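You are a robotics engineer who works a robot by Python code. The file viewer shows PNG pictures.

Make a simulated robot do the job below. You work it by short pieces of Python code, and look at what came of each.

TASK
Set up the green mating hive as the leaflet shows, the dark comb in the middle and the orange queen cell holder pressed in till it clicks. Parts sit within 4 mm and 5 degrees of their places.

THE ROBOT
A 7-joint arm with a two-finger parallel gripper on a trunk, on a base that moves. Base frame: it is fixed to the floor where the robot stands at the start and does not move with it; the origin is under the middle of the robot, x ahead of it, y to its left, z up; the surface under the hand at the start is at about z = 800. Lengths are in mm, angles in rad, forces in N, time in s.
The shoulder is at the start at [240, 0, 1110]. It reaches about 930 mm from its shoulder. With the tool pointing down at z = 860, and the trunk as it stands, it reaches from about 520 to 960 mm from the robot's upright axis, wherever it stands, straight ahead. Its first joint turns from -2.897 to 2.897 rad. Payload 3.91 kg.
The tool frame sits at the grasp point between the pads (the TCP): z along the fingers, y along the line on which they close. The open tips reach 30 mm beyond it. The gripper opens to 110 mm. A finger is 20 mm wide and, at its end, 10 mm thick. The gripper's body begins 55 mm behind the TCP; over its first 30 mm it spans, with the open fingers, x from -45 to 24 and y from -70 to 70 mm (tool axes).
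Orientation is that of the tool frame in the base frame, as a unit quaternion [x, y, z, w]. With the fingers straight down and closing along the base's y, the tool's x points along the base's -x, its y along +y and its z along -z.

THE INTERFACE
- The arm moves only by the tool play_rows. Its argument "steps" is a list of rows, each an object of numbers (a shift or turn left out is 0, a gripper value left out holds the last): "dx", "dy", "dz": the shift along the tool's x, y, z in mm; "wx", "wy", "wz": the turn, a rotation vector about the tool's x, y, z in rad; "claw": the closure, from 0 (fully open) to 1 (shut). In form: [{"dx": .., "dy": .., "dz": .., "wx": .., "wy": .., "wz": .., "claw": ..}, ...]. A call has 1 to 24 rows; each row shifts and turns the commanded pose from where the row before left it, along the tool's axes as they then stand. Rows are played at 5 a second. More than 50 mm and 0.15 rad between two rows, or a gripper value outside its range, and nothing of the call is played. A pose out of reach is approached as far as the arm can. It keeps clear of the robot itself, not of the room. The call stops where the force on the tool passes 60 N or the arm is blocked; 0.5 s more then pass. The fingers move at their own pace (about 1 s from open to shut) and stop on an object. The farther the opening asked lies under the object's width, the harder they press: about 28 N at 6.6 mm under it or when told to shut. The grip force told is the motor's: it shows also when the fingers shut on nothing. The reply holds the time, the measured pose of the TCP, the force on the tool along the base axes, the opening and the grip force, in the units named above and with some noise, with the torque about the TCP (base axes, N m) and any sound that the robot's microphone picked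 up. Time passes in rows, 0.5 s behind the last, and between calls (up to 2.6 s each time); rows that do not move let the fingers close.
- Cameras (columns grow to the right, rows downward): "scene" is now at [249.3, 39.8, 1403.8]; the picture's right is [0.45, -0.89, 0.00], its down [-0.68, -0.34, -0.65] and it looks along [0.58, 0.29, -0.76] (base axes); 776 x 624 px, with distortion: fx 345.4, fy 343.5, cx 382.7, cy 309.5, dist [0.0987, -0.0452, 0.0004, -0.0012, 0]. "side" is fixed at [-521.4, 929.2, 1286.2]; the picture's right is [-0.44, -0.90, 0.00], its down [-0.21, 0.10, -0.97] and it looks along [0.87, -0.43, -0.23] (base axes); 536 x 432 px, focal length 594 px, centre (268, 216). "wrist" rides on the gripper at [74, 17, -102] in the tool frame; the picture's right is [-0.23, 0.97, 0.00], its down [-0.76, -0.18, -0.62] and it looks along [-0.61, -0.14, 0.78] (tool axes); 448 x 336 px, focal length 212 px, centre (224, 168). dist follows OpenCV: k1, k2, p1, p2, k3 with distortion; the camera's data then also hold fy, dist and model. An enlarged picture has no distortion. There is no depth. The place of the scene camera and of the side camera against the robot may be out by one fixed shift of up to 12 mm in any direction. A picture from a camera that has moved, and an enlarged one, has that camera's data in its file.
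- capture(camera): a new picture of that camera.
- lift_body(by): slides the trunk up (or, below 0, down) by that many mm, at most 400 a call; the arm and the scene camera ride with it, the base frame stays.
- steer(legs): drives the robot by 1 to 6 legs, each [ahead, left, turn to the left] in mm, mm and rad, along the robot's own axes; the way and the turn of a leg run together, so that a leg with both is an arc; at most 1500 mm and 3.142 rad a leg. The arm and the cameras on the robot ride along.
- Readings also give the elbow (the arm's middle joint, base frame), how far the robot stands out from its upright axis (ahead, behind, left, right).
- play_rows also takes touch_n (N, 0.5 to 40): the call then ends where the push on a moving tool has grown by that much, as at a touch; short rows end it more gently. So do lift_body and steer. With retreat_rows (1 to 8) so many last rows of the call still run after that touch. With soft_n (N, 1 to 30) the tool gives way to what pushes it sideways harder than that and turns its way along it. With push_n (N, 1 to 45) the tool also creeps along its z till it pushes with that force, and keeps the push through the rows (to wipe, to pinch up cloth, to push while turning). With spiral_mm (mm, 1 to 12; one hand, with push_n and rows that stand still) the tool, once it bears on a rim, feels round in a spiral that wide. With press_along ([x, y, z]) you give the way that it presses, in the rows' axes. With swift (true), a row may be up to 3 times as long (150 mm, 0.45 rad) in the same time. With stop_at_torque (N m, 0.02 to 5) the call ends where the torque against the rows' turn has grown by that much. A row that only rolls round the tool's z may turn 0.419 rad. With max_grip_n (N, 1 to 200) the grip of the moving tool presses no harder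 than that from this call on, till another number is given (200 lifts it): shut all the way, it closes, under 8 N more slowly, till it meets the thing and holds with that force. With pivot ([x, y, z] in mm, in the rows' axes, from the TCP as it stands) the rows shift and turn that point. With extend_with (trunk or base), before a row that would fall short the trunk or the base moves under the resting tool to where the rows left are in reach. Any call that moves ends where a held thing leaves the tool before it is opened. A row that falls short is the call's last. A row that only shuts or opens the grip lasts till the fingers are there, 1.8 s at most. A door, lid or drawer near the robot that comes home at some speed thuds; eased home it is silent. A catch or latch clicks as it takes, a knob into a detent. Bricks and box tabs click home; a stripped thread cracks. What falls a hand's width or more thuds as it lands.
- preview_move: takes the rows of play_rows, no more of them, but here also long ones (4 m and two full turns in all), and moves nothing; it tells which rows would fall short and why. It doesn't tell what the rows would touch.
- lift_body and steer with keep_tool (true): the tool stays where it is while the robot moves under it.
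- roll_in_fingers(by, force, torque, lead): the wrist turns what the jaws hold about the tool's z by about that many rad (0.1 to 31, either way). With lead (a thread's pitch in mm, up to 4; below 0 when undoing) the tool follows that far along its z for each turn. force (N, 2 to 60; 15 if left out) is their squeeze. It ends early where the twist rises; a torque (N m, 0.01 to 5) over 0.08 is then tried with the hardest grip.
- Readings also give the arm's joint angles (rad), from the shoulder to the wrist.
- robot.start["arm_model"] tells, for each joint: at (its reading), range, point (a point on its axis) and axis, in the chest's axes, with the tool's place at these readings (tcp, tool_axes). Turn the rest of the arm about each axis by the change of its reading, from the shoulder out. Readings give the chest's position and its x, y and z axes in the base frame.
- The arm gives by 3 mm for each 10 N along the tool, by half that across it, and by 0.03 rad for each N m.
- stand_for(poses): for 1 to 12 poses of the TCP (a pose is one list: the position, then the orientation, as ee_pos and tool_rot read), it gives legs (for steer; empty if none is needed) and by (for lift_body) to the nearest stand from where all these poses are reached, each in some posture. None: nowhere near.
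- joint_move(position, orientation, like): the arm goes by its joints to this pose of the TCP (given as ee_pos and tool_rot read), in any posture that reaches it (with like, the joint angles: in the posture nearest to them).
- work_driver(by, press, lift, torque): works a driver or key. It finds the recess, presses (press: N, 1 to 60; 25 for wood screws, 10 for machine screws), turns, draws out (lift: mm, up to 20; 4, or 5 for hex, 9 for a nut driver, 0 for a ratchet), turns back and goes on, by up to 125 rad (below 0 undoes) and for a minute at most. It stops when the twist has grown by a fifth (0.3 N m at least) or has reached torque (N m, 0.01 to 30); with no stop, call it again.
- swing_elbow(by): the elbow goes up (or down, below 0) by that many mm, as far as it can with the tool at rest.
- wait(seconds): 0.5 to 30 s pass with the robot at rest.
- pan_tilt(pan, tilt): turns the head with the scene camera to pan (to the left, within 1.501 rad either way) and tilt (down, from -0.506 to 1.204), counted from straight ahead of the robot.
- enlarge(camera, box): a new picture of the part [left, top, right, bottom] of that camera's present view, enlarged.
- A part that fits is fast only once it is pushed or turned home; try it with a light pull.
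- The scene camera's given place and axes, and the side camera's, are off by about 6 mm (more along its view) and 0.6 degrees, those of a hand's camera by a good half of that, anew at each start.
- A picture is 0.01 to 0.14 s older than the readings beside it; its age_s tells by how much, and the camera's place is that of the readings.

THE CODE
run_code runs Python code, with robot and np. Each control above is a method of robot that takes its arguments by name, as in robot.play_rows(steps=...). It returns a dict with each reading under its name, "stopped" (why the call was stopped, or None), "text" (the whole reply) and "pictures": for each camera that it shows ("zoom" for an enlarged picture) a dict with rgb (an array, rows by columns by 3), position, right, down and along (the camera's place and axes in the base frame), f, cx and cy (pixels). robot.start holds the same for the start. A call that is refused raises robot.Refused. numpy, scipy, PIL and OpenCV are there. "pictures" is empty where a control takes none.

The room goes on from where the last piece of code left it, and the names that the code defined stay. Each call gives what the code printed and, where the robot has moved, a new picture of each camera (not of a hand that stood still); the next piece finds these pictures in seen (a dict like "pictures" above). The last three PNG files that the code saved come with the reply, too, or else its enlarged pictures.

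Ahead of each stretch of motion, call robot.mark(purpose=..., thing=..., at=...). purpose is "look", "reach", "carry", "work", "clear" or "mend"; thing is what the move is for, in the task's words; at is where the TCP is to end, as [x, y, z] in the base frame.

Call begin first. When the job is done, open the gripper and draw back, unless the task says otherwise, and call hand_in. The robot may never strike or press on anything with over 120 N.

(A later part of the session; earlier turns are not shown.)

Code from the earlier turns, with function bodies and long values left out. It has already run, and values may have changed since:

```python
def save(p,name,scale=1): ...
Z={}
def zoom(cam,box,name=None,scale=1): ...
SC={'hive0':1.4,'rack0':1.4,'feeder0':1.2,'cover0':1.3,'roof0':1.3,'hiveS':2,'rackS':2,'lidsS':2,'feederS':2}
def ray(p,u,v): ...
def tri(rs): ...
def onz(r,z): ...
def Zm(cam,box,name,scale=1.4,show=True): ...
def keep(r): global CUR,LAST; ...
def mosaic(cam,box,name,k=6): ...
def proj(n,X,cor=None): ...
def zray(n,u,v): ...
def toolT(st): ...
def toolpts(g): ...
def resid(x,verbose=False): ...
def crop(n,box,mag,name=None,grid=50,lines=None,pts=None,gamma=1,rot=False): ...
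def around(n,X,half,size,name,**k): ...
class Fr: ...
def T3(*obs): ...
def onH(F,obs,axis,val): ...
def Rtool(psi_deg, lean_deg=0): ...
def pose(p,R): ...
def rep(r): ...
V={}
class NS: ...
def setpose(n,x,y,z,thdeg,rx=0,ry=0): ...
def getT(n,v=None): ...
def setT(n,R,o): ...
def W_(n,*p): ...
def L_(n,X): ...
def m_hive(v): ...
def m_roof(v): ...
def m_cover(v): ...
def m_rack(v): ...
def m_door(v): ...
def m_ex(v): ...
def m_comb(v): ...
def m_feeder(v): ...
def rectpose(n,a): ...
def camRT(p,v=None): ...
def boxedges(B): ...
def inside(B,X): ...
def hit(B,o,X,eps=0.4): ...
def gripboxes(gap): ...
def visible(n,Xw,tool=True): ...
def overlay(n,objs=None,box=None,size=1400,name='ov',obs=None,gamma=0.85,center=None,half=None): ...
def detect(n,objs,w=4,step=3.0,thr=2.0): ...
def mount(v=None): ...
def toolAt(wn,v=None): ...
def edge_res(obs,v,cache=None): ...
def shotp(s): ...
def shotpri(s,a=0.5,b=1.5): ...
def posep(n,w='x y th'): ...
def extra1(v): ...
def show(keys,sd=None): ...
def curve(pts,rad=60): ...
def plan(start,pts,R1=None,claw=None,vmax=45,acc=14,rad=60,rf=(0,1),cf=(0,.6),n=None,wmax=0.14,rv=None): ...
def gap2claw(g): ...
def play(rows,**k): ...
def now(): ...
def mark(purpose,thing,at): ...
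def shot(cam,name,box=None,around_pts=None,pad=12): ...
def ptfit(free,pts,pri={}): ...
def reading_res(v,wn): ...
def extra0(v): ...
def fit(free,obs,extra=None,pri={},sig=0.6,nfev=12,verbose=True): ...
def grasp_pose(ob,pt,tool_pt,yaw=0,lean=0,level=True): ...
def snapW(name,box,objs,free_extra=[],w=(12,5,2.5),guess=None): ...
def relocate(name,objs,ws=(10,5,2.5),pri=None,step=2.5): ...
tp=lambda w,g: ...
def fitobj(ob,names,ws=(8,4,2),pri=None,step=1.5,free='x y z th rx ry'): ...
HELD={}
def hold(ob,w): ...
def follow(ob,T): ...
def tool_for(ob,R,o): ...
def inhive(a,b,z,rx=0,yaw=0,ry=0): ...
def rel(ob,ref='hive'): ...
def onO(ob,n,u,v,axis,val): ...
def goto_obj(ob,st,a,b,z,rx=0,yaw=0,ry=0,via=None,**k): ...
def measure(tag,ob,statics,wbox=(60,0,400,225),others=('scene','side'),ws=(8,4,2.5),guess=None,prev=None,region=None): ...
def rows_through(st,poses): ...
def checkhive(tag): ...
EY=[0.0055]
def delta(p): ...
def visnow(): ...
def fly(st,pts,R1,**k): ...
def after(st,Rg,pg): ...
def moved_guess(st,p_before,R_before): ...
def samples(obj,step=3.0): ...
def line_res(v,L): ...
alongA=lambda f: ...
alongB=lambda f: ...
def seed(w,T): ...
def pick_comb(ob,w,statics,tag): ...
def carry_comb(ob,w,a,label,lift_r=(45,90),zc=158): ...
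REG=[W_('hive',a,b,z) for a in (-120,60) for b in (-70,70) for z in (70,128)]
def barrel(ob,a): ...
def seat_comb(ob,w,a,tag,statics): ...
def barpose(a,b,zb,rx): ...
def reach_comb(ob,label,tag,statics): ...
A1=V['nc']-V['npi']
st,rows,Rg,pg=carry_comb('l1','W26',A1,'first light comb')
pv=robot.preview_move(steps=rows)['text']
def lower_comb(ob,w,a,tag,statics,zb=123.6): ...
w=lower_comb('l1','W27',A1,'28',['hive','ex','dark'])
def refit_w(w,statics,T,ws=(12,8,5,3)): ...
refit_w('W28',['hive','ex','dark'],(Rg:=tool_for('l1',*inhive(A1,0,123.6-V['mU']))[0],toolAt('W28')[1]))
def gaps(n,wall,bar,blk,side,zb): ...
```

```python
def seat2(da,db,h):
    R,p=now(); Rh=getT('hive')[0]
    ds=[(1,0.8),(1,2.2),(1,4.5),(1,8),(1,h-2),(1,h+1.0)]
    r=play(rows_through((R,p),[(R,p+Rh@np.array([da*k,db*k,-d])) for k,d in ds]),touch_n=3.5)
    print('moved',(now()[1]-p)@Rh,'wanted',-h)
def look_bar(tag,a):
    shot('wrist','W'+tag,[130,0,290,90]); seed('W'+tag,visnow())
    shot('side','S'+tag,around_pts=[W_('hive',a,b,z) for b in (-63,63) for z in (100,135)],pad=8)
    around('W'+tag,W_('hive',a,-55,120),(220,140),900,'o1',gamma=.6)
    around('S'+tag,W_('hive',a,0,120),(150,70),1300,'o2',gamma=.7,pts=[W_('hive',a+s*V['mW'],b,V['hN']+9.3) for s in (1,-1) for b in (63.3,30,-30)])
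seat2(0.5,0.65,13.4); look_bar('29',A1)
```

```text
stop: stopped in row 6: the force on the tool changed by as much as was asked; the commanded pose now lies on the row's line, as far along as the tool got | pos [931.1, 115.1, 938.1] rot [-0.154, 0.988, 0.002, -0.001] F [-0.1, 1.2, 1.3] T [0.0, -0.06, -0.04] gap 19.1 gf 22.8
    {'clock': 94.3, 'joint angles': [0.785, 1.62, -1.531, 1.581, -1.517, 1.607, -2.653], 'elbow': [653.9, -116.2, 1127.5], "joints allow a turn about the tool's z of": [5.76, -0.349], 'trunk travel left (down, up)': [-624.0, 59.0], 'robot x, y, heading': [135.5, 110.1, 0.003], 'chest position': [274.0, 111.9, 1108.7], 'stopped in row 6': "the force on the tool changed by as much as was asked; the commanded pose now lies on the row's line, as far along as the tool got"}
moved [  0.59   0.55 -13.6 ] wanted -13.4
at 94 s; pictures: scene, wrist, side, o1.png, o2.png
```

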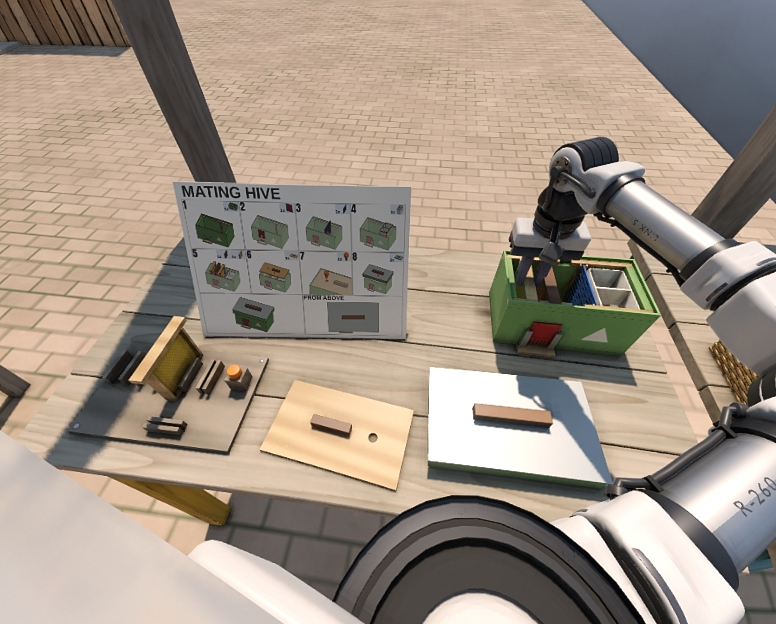

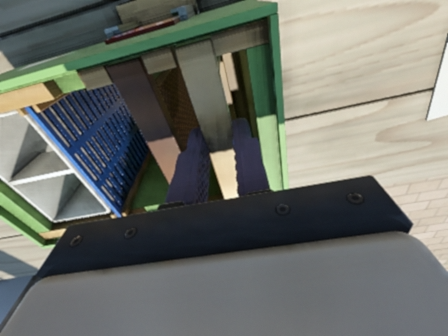

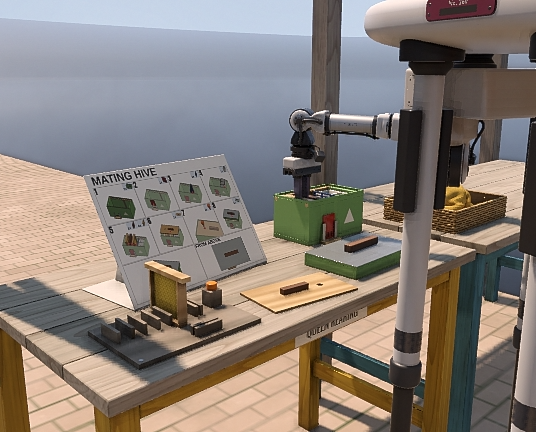

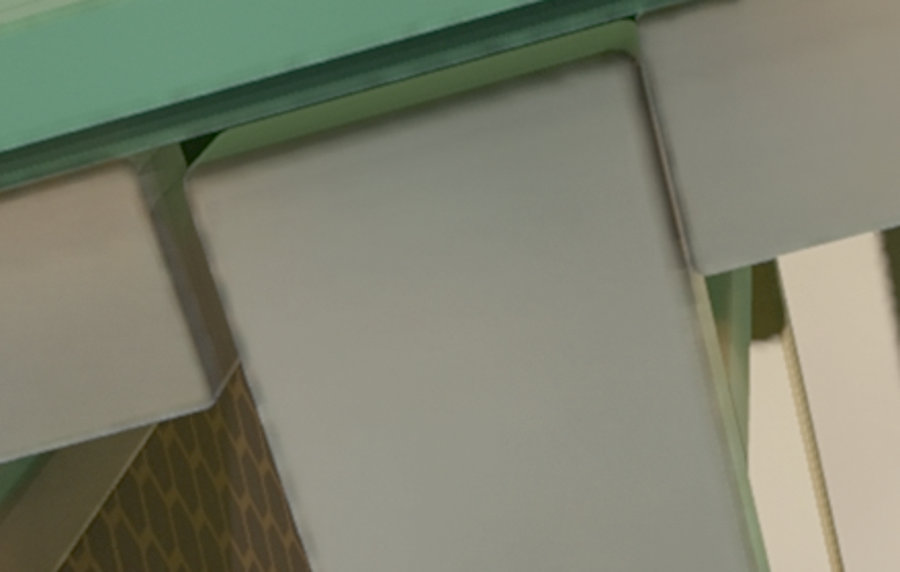

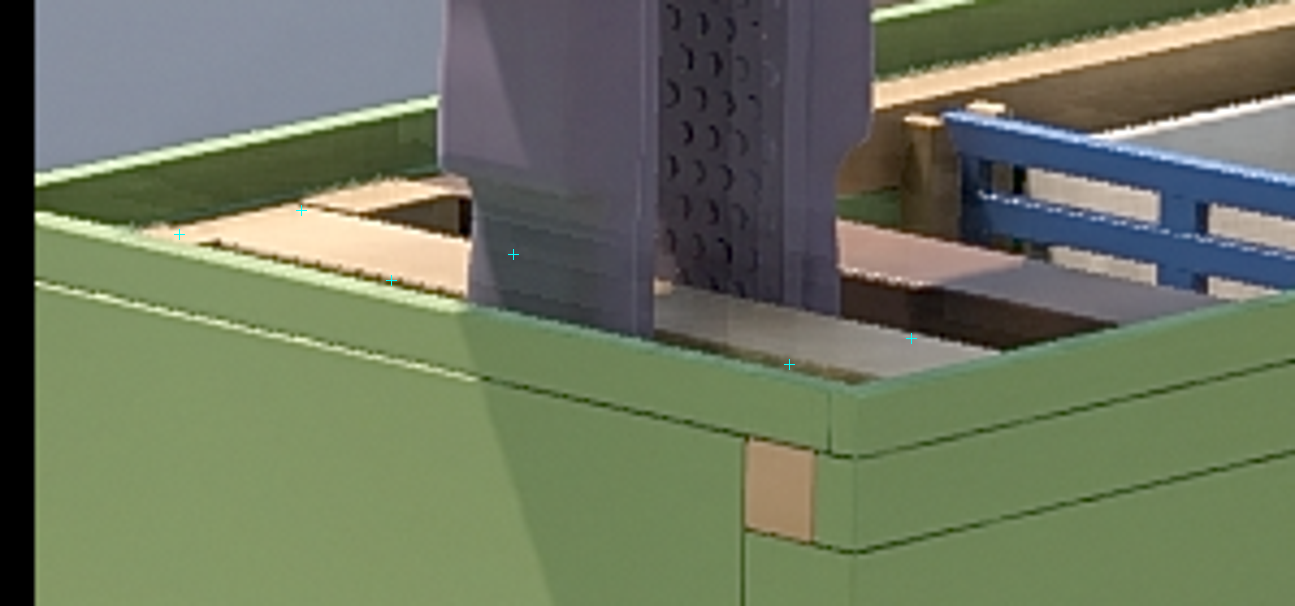

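```python
def release_comb(ob,a,label):
    setT(ob,*barpose(a,-0.3,V['hN'],0)); HELD.pop(ob)
    st=visnow(); mark('clear',label,st[1]+[0,0,45])
    rows,Pp=plan(st,[st[1]+[0,0,45]],vmax=25,acc=12)
    return play([{'claw':gap2claw(26.5)}]+rows)
release_comb('l1',A1-0.3,'first light comb')
EY[0]=0.001
w=reach_comb('l2','second light comb','30',['rack','l2','cover'])
```

```text
stop: None | pos [930.2, 117.9, 982.7] rot [-0.154, 0.988, 0.003, 0.0] F [0.2, 0.0, 1.1] T [-0.02, 0.04, -0.01] gap 26.8 gf 0.1
    {'clock': 95.9, 'joint angles': [0.78, 1.677, -1.477, 1.566, -1.459, 1.662, -2.656], 'elbow': [655.0, -115.5, 1147.2], "joints allow a turn about the tool's z of": [5.76, -0.349], 'trunk travel left (down, up)': [-624.0, 59.0], 'robot x, y, heading': [135.5, 110.1, 0.003], 'chest position': [274.1, 111.9, 1108.7]}
19
every row is in reach
stop: None | pos [514.6, 632.4, 970.3] rot [-0.153, 0.988, -0.001, 0.002] F [-0.5, 0.3, 0.6] T [0.01, 0.02, 0.02] gap 35.7 gf 0.2
    {'clock': 100.2, 'joint angles': [-0.489, 1.836, -1.651, 1.635, -1.312, 1.482, -1.349], 'elbow': [664.7, 303.0, 1200.5], "joints allow a turn about the tool's z of": [4.363, -1.571], 'trunk travel left (down, up)': [-624.0, 59.0], 'robot x, y, heading': [135.5, 110.1, 0.003], 'chest position': [274.0, 111.9, 1108.7]}
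arrived - target [-2.02 -3.02  0.91] rot [-1.37 -4.26  0.25] implied yaw err mrad 5.3
it 1 n 635 med|e| 0.55 <1px 0.71
W30_p0=-0.88±0.05  W30_p1=1.29±0.08  W30_p2=0.33±0.05  W30_p3=4.26±0.39  W30_p4=1.71±0.21  W30_p5=1.79±0.19
vision-reading [ 2.2  -2.06  0.4 ] [0.05 2.99 1.2 ]
tool-pre [ 3.05 -1.74  1.01]
at 100 s; pictures: scene, wrist, side, o2.png
```

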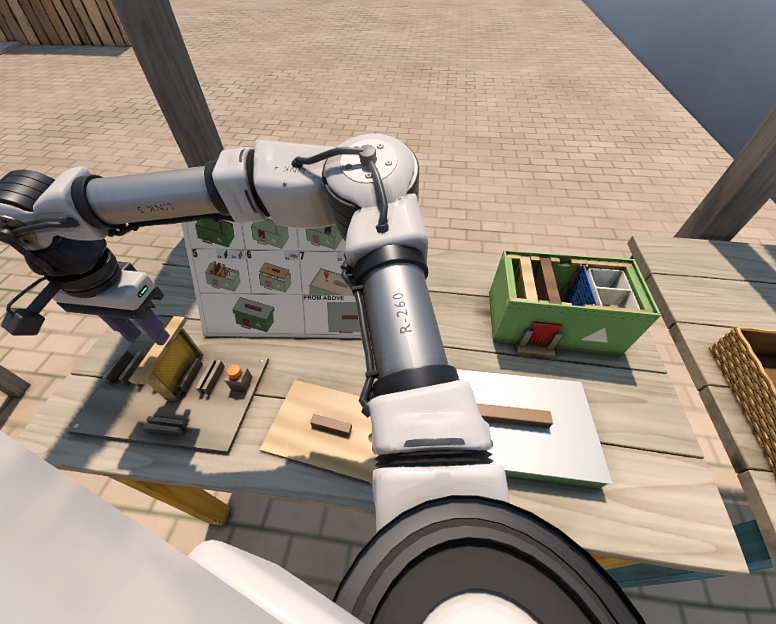

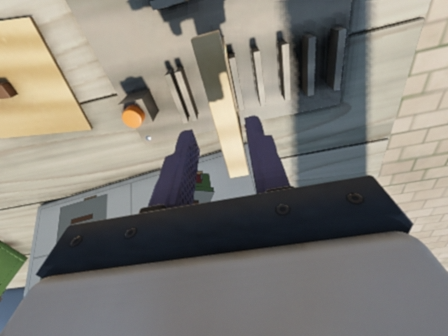

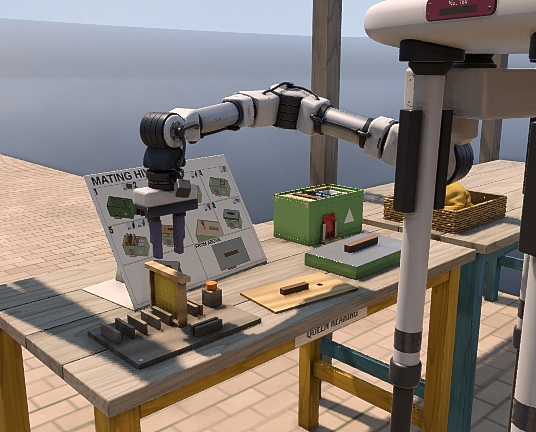

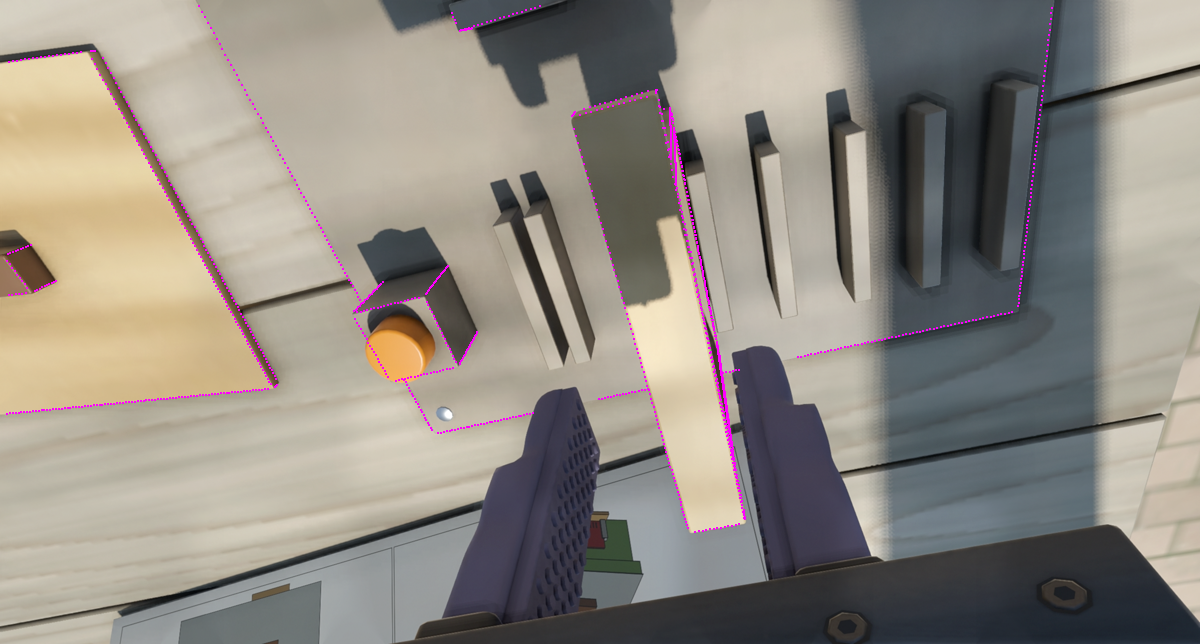

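```python
EY[0]=0.003
w=pick_comb('l2','W30',['rack','cover'],'31')
```

```text
stop: None | pos [519.0, 637.8, 928.9] rot [-0.153, 0.988, 0.002, 0.001] F [0.5, 0.8, -0.1] T [0.0, -0.04, 0.02] gap 19.2 gf 24.3
    {'clock': 102.4, 'joint angles': [-0.497, 1.78, -1.705, 1.632, -1.372, 1.424, -1.349], 'elbow': [668.8, 311.3, 1180.9], "joints allow a turn about the tool's z of": [4.538, -1.571], 'trunk travel left (down, up)': [-624.0, 59.0], 'robot x, y, heading': [135.5, 110.1, 0.003], 'chest position': [274.0, 111.9, 1108.7]}
it 1 n 327 med|e| 0.46 <1px 0.86
W31_p0=-1.48±0.16  W31_p1=1.30±0.17  W31_p2=-0.44±0.07  W31_p3=1.62±0.78  W31_p4=0.88±0.52  W31_p5=0.17±0.26
vision-reading [ 0.98 -2.82  0.67] [-0.89  0.94  1.33]
tool-plan [-0.41  0.71 -0.12]
it 1 n 648 med|e| 0.58 <1px 0.75
l2_x=519.93±0.03  l2_y=634.16±0.03  l2_z=811.46±0.05  l2_th=304.51±0.58  l2_rx=7.97±0.36  l2_ry=-8.59±0.43
(array([[ 0.  , -1.  ,  0.01],
       [-1.  , -0.  ,  0.01],
       [-0.01, -0.01, -1.  ]]), array([  0.47,  -1.14, 118.11]))
at 102 s; pictures: scene, wrist, side, o1.png, o2.png
```

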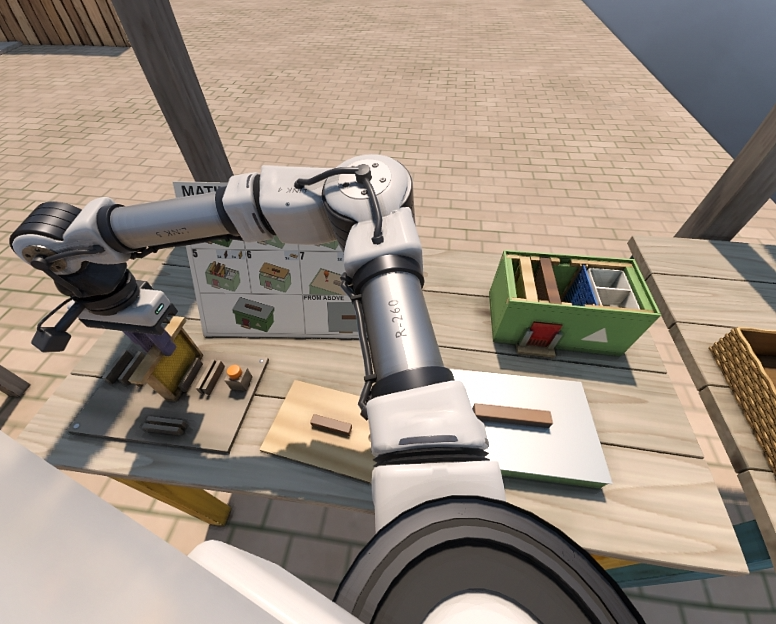

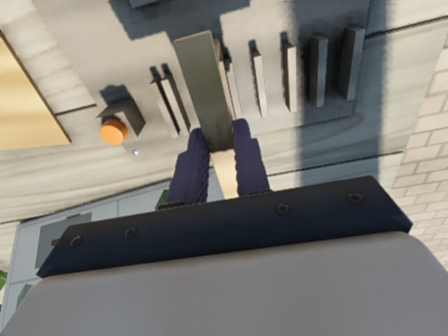

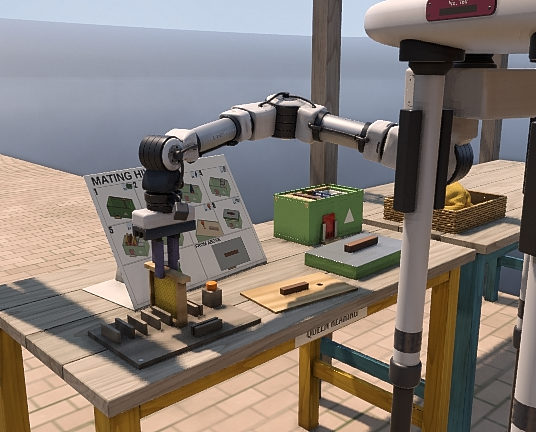

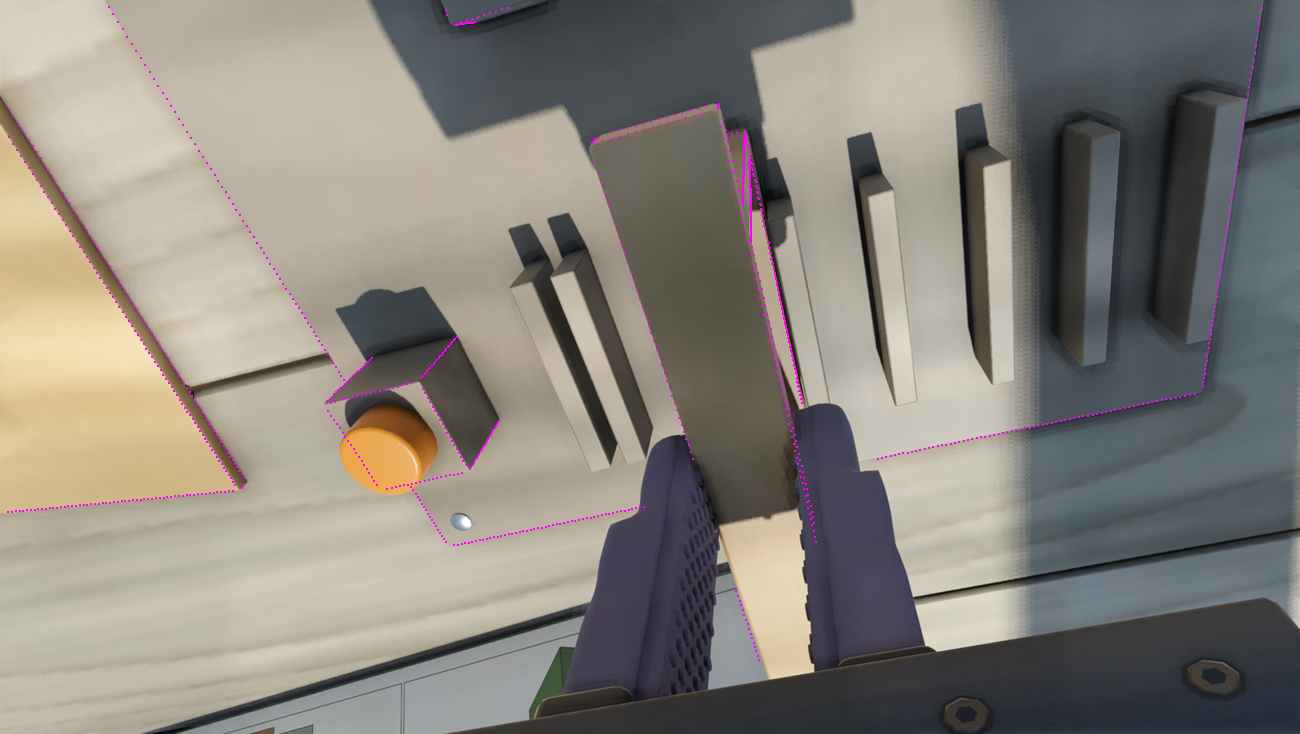

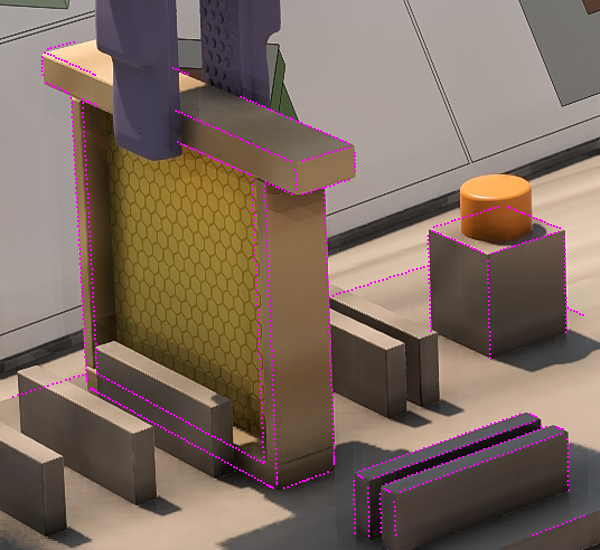

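```python
A3=V['nc']+V['npi']
HELD['l2']=(np.array([[0,-1,0],[-1,0,0],[0,0,-1.]]),np.array([0.9,0,118.3]))
st,rows,Rg,pg=carry_comb('l2','W31',A3,'second light comb',lift_r=(90,110))
pv=robot.preview_move(steps=rows)['text']; print(pv); assert 'every row' in pv
mark('carry','second light comb',pg-[0,0,115])
r=play(rows); after(st,Rg,pg)
w=measure('32','l2',['hive','ex','dark','l1'],wbox=(20,0,420,215),ws=(14,9,5,3),guess=visnow(),region=REG)
print(HELD['l2'][1]); print(hold('l2',w)); print('tool-plan',(toolAt(w)[1]-pg)@getT('hive')[0])
overlay(w,name='o1',size=1300); overlay('C32',name='o2',size=900)
```

```text
22
[[ 138.5   119.49  136.55 -694.7  -232.6   136.55]
 [ 138.5   119.49  157.85 -694.7  -232.6   157.85]
 [ 138.64  119.51  192.45 -694.57 -232.59  192.45]
 [ 151.23  120.89  237.21 -681.97 -231.22  237.21]
 [ 187.05  124.83  266.25 -646.14 -227.33  266.25]
 [ 232.64  129.84  275.82 -600.55 -222.38  275.82]
 [ 557.89  177.66  276.3  -275.24 -175.    276.3 ]
 [ 601.83  194.45  276.3  -231.27 -158.28  276.3 ]
 [ 644.1   215.1   276.3  -188.98 -137.69  276.3 ]
 [ 684.39  239.38  276.3  -148.66 -113.46  276.3 ]
 [ 722.59  266.83  276.3  -110.41  -86.06  276.3 ]
 [ 760.14  295.19  276.3   -72.83  -57.75  276.3 ]
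 [ 797.29  323.26  275.71  -35.63  -29.73  275.71]
 [ 823.41  343.    270.3    -9.49  -10.04  270.3 ]
 [ 835.88  352.42  258.79    3.     -0.63  258.79]
 [ 836.81  353.12  252.3     3.92    0.07  252.3 ]]
every row is in reach
stop: None | pos [952.2, 41.7, 1052.2] rot [-0.154, 0.988, 0.0, -0.001] F [0.2, -0.2, -0.9] T [0.0, 0.01, -0.01] gap 19.2 gf 24.8
    {'clock': 107.2, 'joint angles': [0.822, 1.752, -1.396, 1.375, -1.422, 1.775, -2.868], 'elbow': [640.9, -122.7, 1178.6], "joints allow a turn about the tool's z of": [5.934, 0.0], 'trunk travel left (down, up)': [-624.0, 59.0], 'robot x, y, heading': [135.5, 110.2, 0.003], 'chest position': [274.1, 112.0, 1109.0]}
arrived - target [-2.52 -1.26 -0.81] rot [-0.31  1.98  0.66] implied yaw err mrad -3.8
it 1 n 1601 med|e| 0.64 <1px 0.7
W32_p0=4.80±0.09  W32_p1=-2.44±0.06  W32_p2=-0.02±0.04  W32_p3=-1.51±0.23  W32_p4=-1.04±0.27  W32_p5=-2.22±0.22
vision-reading [-1.93  2.21 -0.32] [-1.91 -3.52 -1.3 ]
it 0 n 1586 med|e| 0.17 <1px 0.94
it 1 n 1225 med|e| 0.47 <1px 0.84
l2_x=949.10±0.03  l2_y=42.81±0.03  l2_z=934.21±0.03  l2_th=307.68±0.45  l2_rx=-2.27±0.32  l2_ry=-8.17±0.31
l2 in hive [ -0.18  -3.61 133.21] yaw,rx,ry deg [-0.05 -0.13 -0.47]
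[  0.9   0.  118.3]
(array([[ 0.  , -1.  , -0.  ],
       [-1.  , -0.  ,  0.01],
       [-0.01,  0.  , -1.  ]]), array([  1.55,  -0.39, 117.67]))
tool-plan [ 1.07 -3.06 -1.42]
at 107 s; pictures: scene, wrist, side, o1.png, o2.png
```

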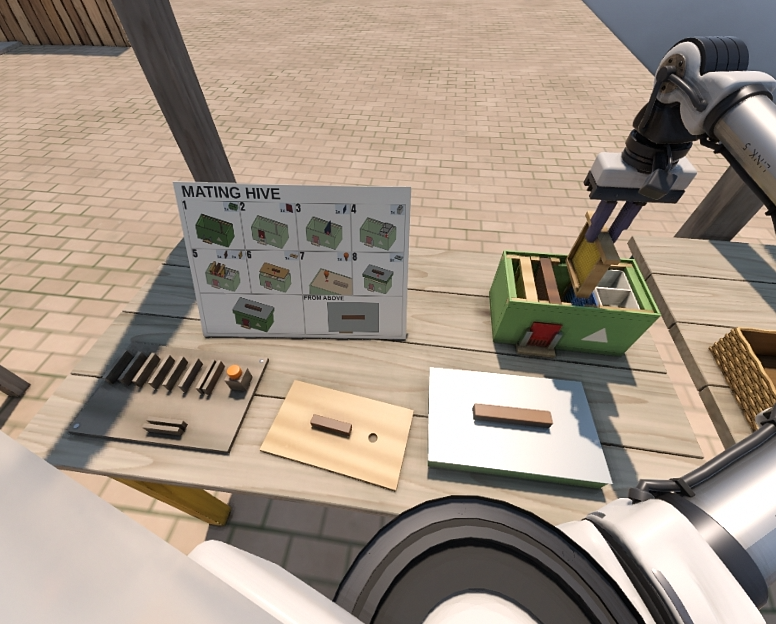

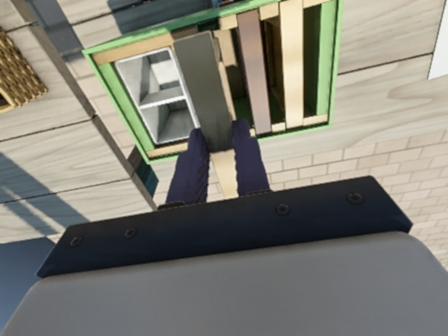

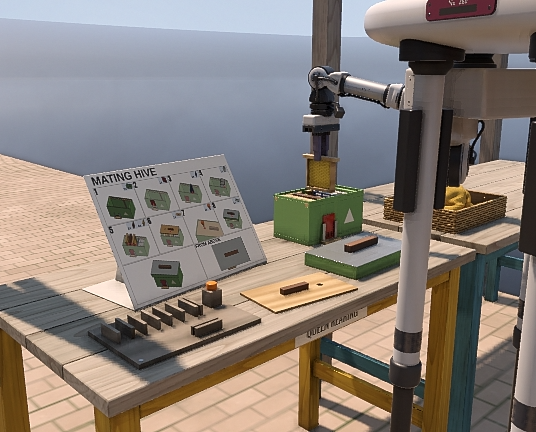

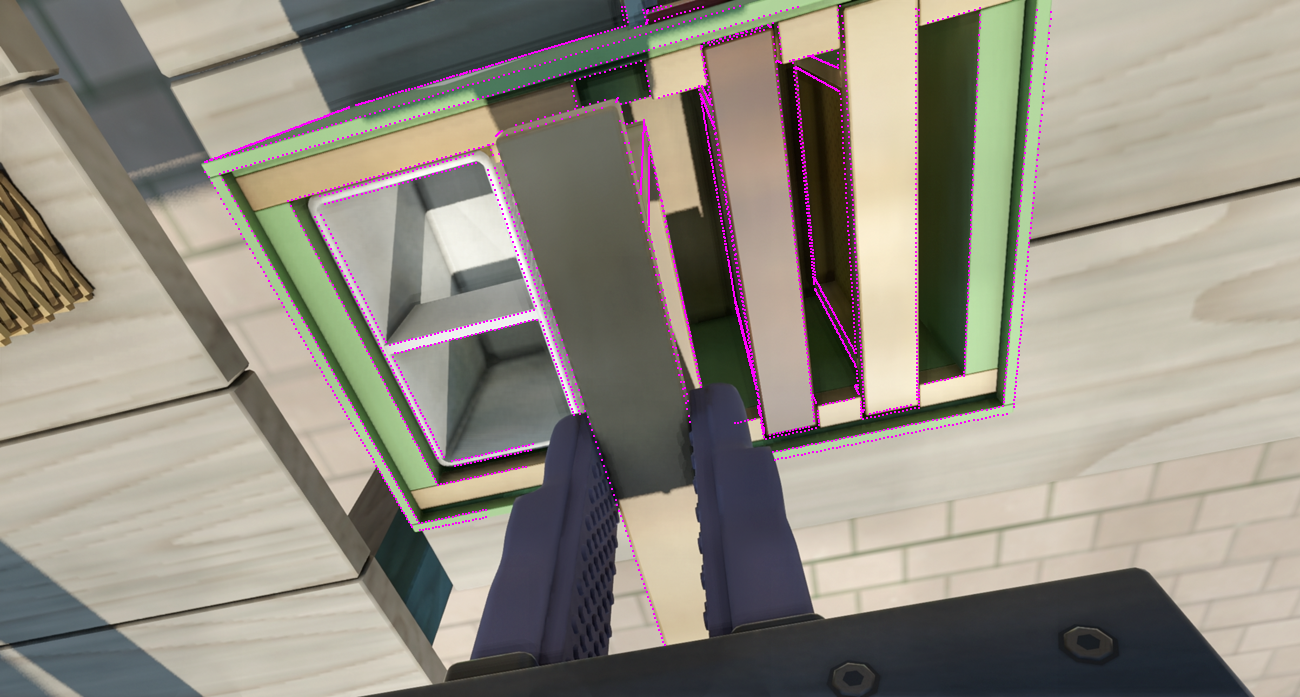

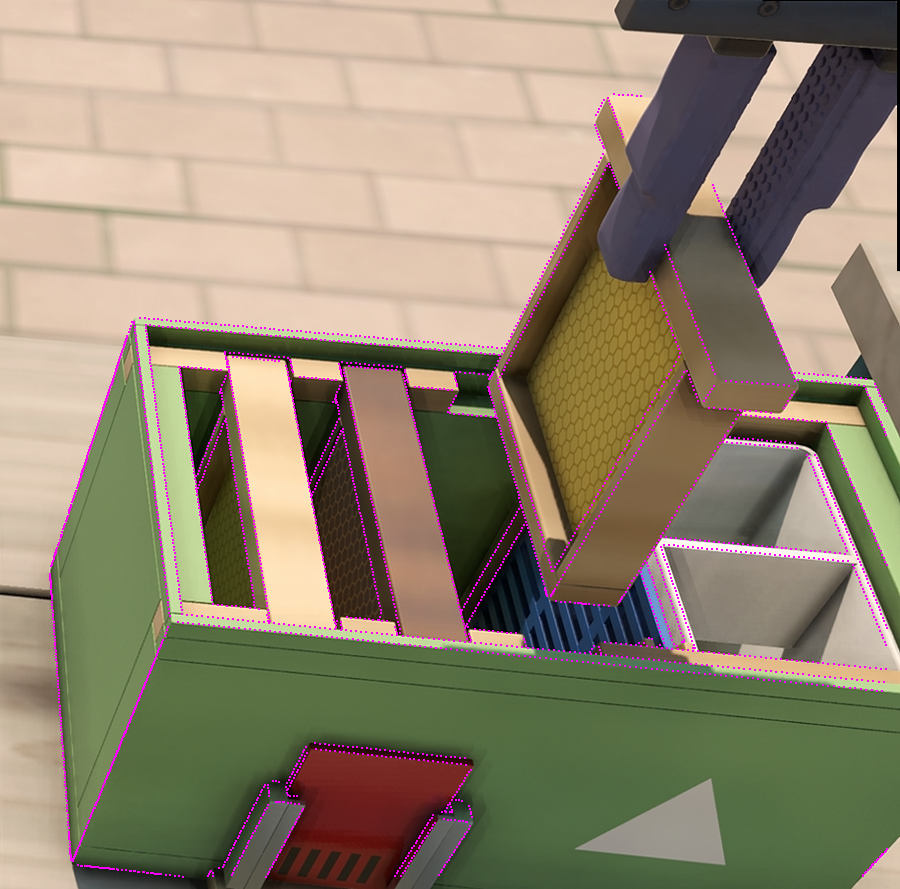

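```python
w=lower_comb('l2','W32',A3,'33',['hive','ex','dark','l1'])
```

```text
stop: None | pos [954.8, 43.3, 952.7] rot [-0.153, 0.988, 0.0, 0.0] F [-0.3, 0.2, -0.4] T [0.02, 0.02, 0.02] gap 19.2 gf 24.4
    {'clock': 109.5, 'joint angles': [0.84, 1.623, -1.506, 1.447, -1.525, 1.642, -2.841], 'elbow': [639.9, -133.2, 1133.2], "joints allow a turn about the tool's z of": [5.934, 0.0], 'trunk travel left (down, up)': [-624.0, 59.0], 'robot x, y, heading': [135.5, 110.1, 0.003], 'chest position': [274.1, 111.9, 1109.0]}
it 1 n 1254 med|e| 0.72 <1px 0.65
W33_p0=3.34±0.04  W33_p1=-1.85±0.03  W33_p2=-1.02±0.02  W33_p3=-0.29±0.18  W33_p4=2.94±0.19  W33_p5=-0.35±0.17
vision-reading [-2.    2.73 -0.24] [ 1.88 -0.47  1.28]
it 0 n 1649 med|e| 0.16 <1px 0.94
it 1 n 674 med|e| 0.46 <1px 0.84
l2_x=951.82±0.09  l2_y=45.65±0.05  l2_z=834.14±0.06  l2_th=308.17±0.52  l2_rx=0.54±0.96  l2_ry=-2.47±0.48
l2 in hive [-2.05 -0.15 33.13] yaw,rx,ry deg [-0.02  0.03 -0.14]
[  1.55  -0.39 117.67] [  1.17  -0.26 118.32]
bar ends (front, back) minus seat [-0.36 -0.2  13.93] [-0.31 -0.2  13.99]
tool-plan [-0.44 -0.29  1.43]
at 110 s; pictures: scene, wrist, side, o1.png, o2.png
```

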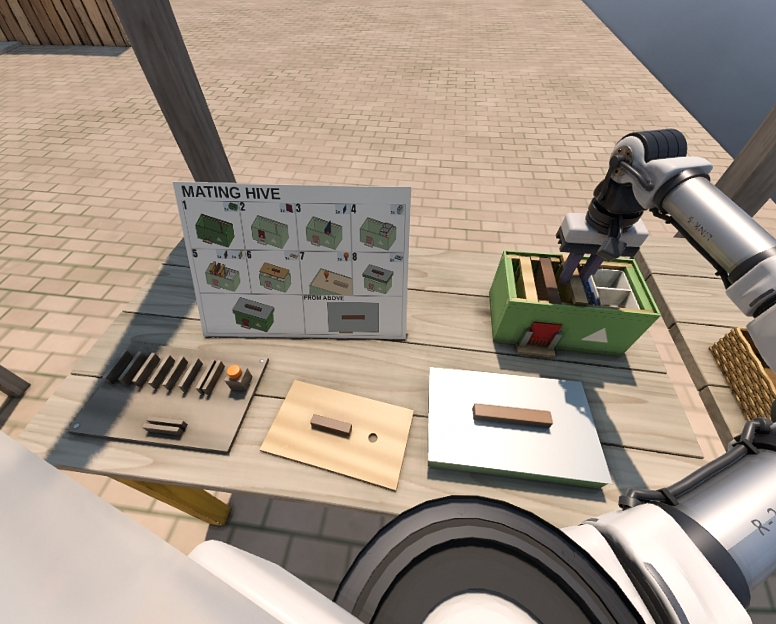

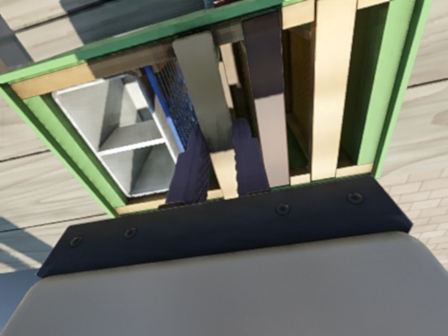

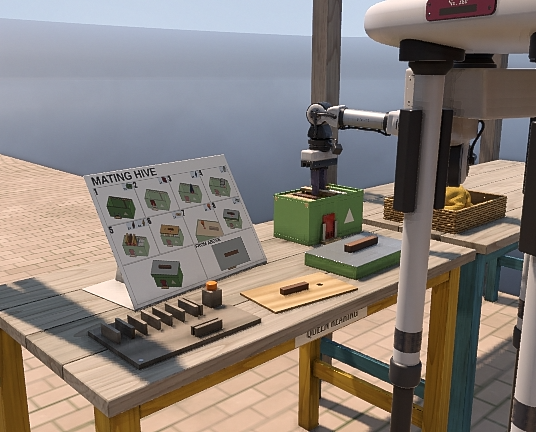

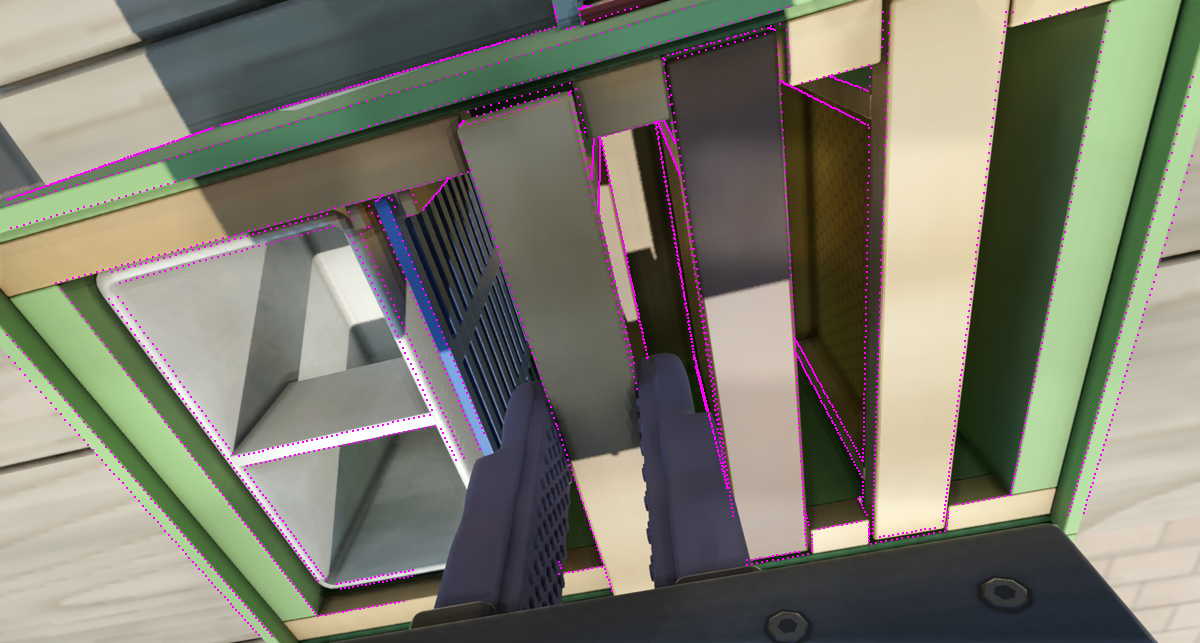

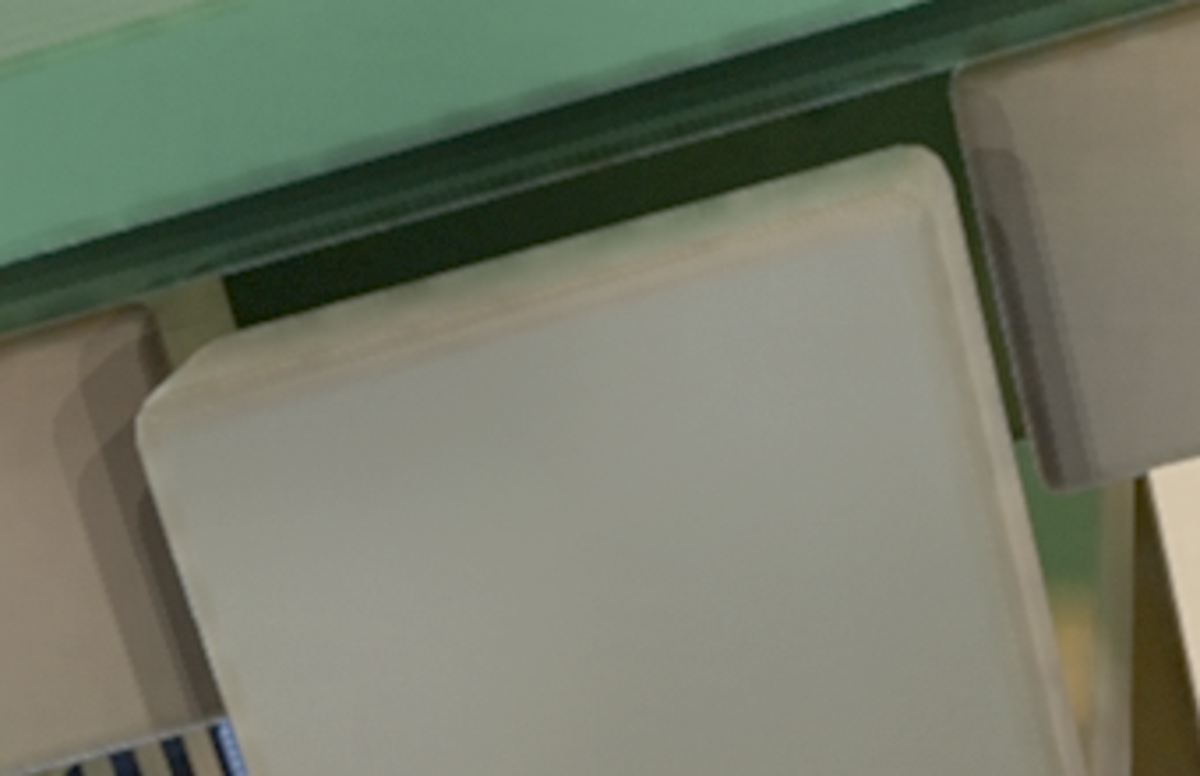

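```python
gaps('o2',[(222,277),(950,70)],[(240,329),(880,148)],[(952,95),(1040,470)],[(952,185),(1020,470)],124.4)
seat2(0.45,-0.1,14.0); look_bar('34',A3)
```

```text
wall [ -2.62 -64.44 120.59] bar [ -2.12 -63.6  124.7 ] block [-12.3  -59.61 120.29] side [-12.07 -59.26 124.7 ]
front gap 0.84 left gap 0.23
stop: None | pos [956.4, 42.7, 937.8] rot [-0.154, 0.988, 0.002, 0.0] F [-0.6, 0.6, 3.3] T [0.03, -0.02, 0.02] gap 19.2 gf 24.2
    {'clock': 111.2, 'joint angles': [0.843, 1.606, -1.52, 1.449, -1.538, 1.623, -2.843], 'elbow': [639.2, -133.8, 1123.8], "joints allow a turn about the tool's z of": [5.76, 0.0], 'trunk travel left (down, up)': [-624.0, 59.0], 'robot x, y, heading': [135.5, 110.1, 0.003], 'chest position': [273.9, 111.9, 1109.1]}
moved [  1.06   1.34 -14.9 ] wanted -14.0
at 111 s; pictures: scene, wrist, side, o1.png, o2.png
```

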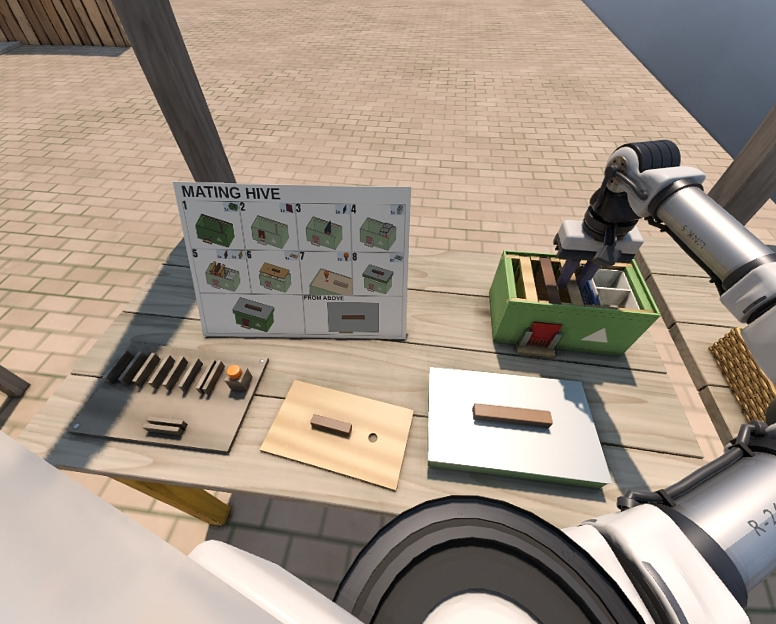

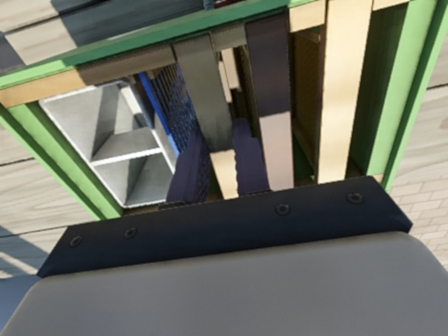

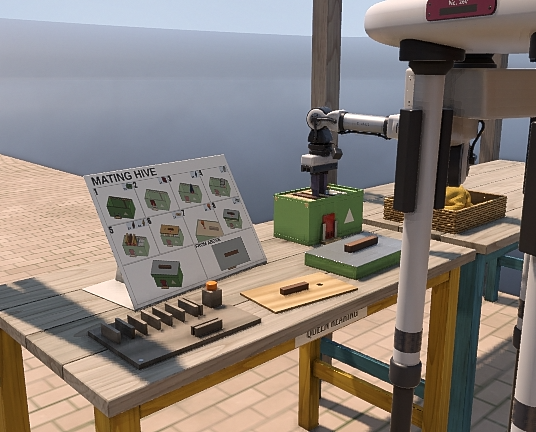

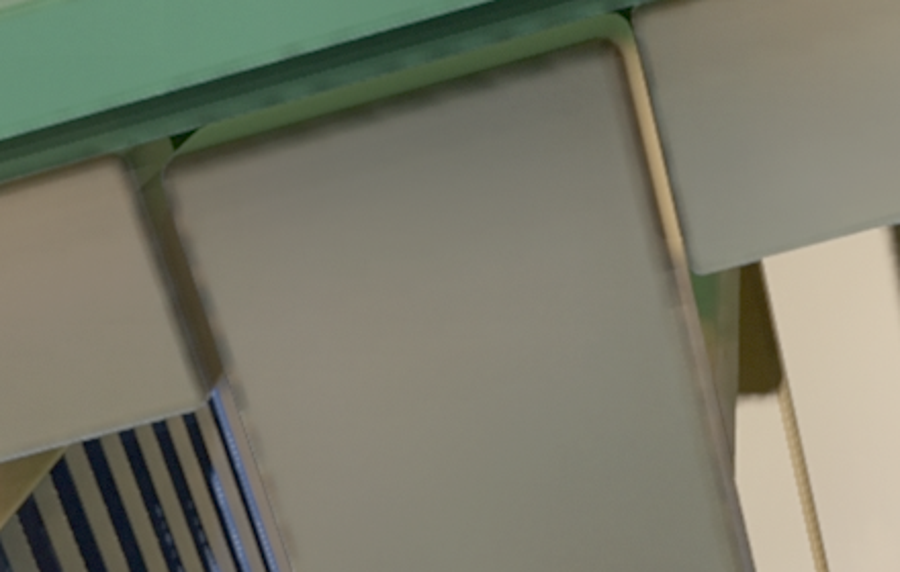

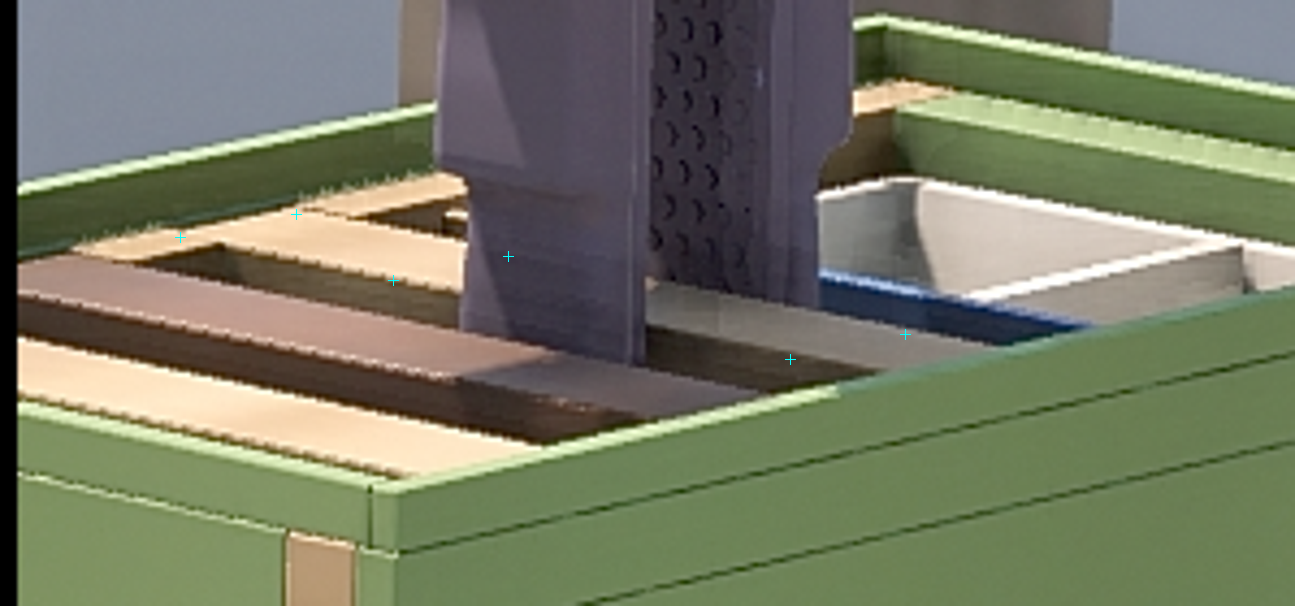

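```python
release_comb('l2',A3,'second light comb')
shot('wrist','W35',[0,0,448,215]); refit_w('W35',['hive'],visnow())
shot('scene','C35',[480,240,670,365]); fit(shotp('C35'),detect('C35',['hive'],w=4),pri=shotpri('C35',1,.7))
for ob in ('l1','dark','l2','ex','feeder'):
    fitobj(ob,['W35','C35'],ws=(4,2.5),pri={k:(V[k],1 if k[-2]=='_' else 8) for k in posep(ob,'x y z th rx ry')}); rel(ob)
save(Z['W35'],'o1.png',0.5)
st=visnow()
for yaw in (90,-90):
    Rg,pg=grasp_pose('cover',(0,0,V['cT']+1.5),(0,0,30),yaw=yaw)
    pre=pg+[0,0,55]
    rows,Pp=fly(st,[st[1]+[-40,10,25],pre+[0,0,90],pre],Rg,rad=[(45,80),(160,89)],rf=(0.15,.95),vmax=45,acc=13)
    rows2,_=plan((Rg,pre),[pg],Rg,n=2,vmax=45,acc=60)
    print(yaw,len(rows),robot.preview_move(steps=rows+rows2)['text'])
```

```text
stop: None | pos [956.4, 43.7, 982.7] rot [-0.153, 0.988, 0.004, -0.001] F [-0.7, 0.1, 0.6] T [-0.01, 0.02, -0.02] gap 27.0 gf 0.1
    {'clock': 113.1, 'joint angles': [0.838, 1.663, -1.473, 1.428, -1.485, 1.679, -2.852], 'elbow': [641.9, -132.7, 1144.3], "joints allow a turn about the tool's z of": [5.934, 0.0], 'trunk travel left (down, up)': [-624.0, 59.0], 'robot x, y, heading': [135.5, 110.1, 0.003], 'chest position': [274.1, 111.9, 1109.0]}
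it 1 n 679 med|e| 0.38 <1px 0.84
W35_p0=3.28±0.05  W35_p1=0.88±0.04  W35_p2=1.01±0.03  W35_p3=-0.58±0.18  W35_p4=0.03±0.21  W35_p5=0.75±0.19
vision-reading [-0.51  2.42 -0.24] [-0.52 -2.73  0.65]
it 1 n 1875 med|e| 0.18 <1px 0.97
it 2 n 491 med|e| 0.34 <1px 0.84
l1_x=929.53±0.14  l1_y=117.21±0.07  l1_z=820.21±0.08  l1_th=311.31±0.79  l1_rx=-1.60±2.09  l1_ry=-7.27±0.54
l1 in hive [-77.     0.34  19.21] yaw,rx,ry deg [ 0.16 -0.09 -0.42]
it 1 n 620 med|e| 0.5 <1px 0.91
dark_x=941.54±0.16  dark_y=81.12±0.07  dark_z=819.75±0.10  dark_th=313.42±0.55  dark_rx=0.84±1.67  dark_ry=0.57±0.49
dark in hive [-38.97   0.83  18.74] yaw,rx,ry deg [0.28 0.05 0.03]
it 1 n 499 med|e| 0.47 <1px 0.88
l2_x=951.83±0.19  l2_y=45.98±0.07  l2_z=820.49±0.12  l2_th=310.94±0.73  l2_rx=2.57±2.48  l2_ry=4.23±0.62
l2 in hive [-2.36 -0.05 19.48] yaw,rx,ry deg [0.13 0.15 0.24]
it 1 n 280 med|e| 0.14 <1px 1.0
ex_x=961.82±0.95  ex_y=14.80±0.31  ex_z=812.81±0.22  ex_th=307.81±2.17  ex_rx=0.62±4.99  ex_ry=-0.51±0.84
ex in hive [30.38  0.   11.8 ] yaw,rx,ry deg [-0.04  0.04 -0.03]
it 1 n 604 med|e| 0.22 <1px 0.94
feeder_x=974.30±0.20  feeder_y=-25.28±0.16  feeder_z=812.47±0.09  feeder_th=307.22±1.16  feeder_rx=-1.36±1.69  feeder_ry=-1.31±1.48
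feeder in hive [72.35 -0.28 11.47] yaw,rx,ry deg [-0.08 -0.08 -0.08]
90 16 every row is in reach
-90 19 every row is in reach
at 113 s; pictures: scene, wrist, side, o1.png
```

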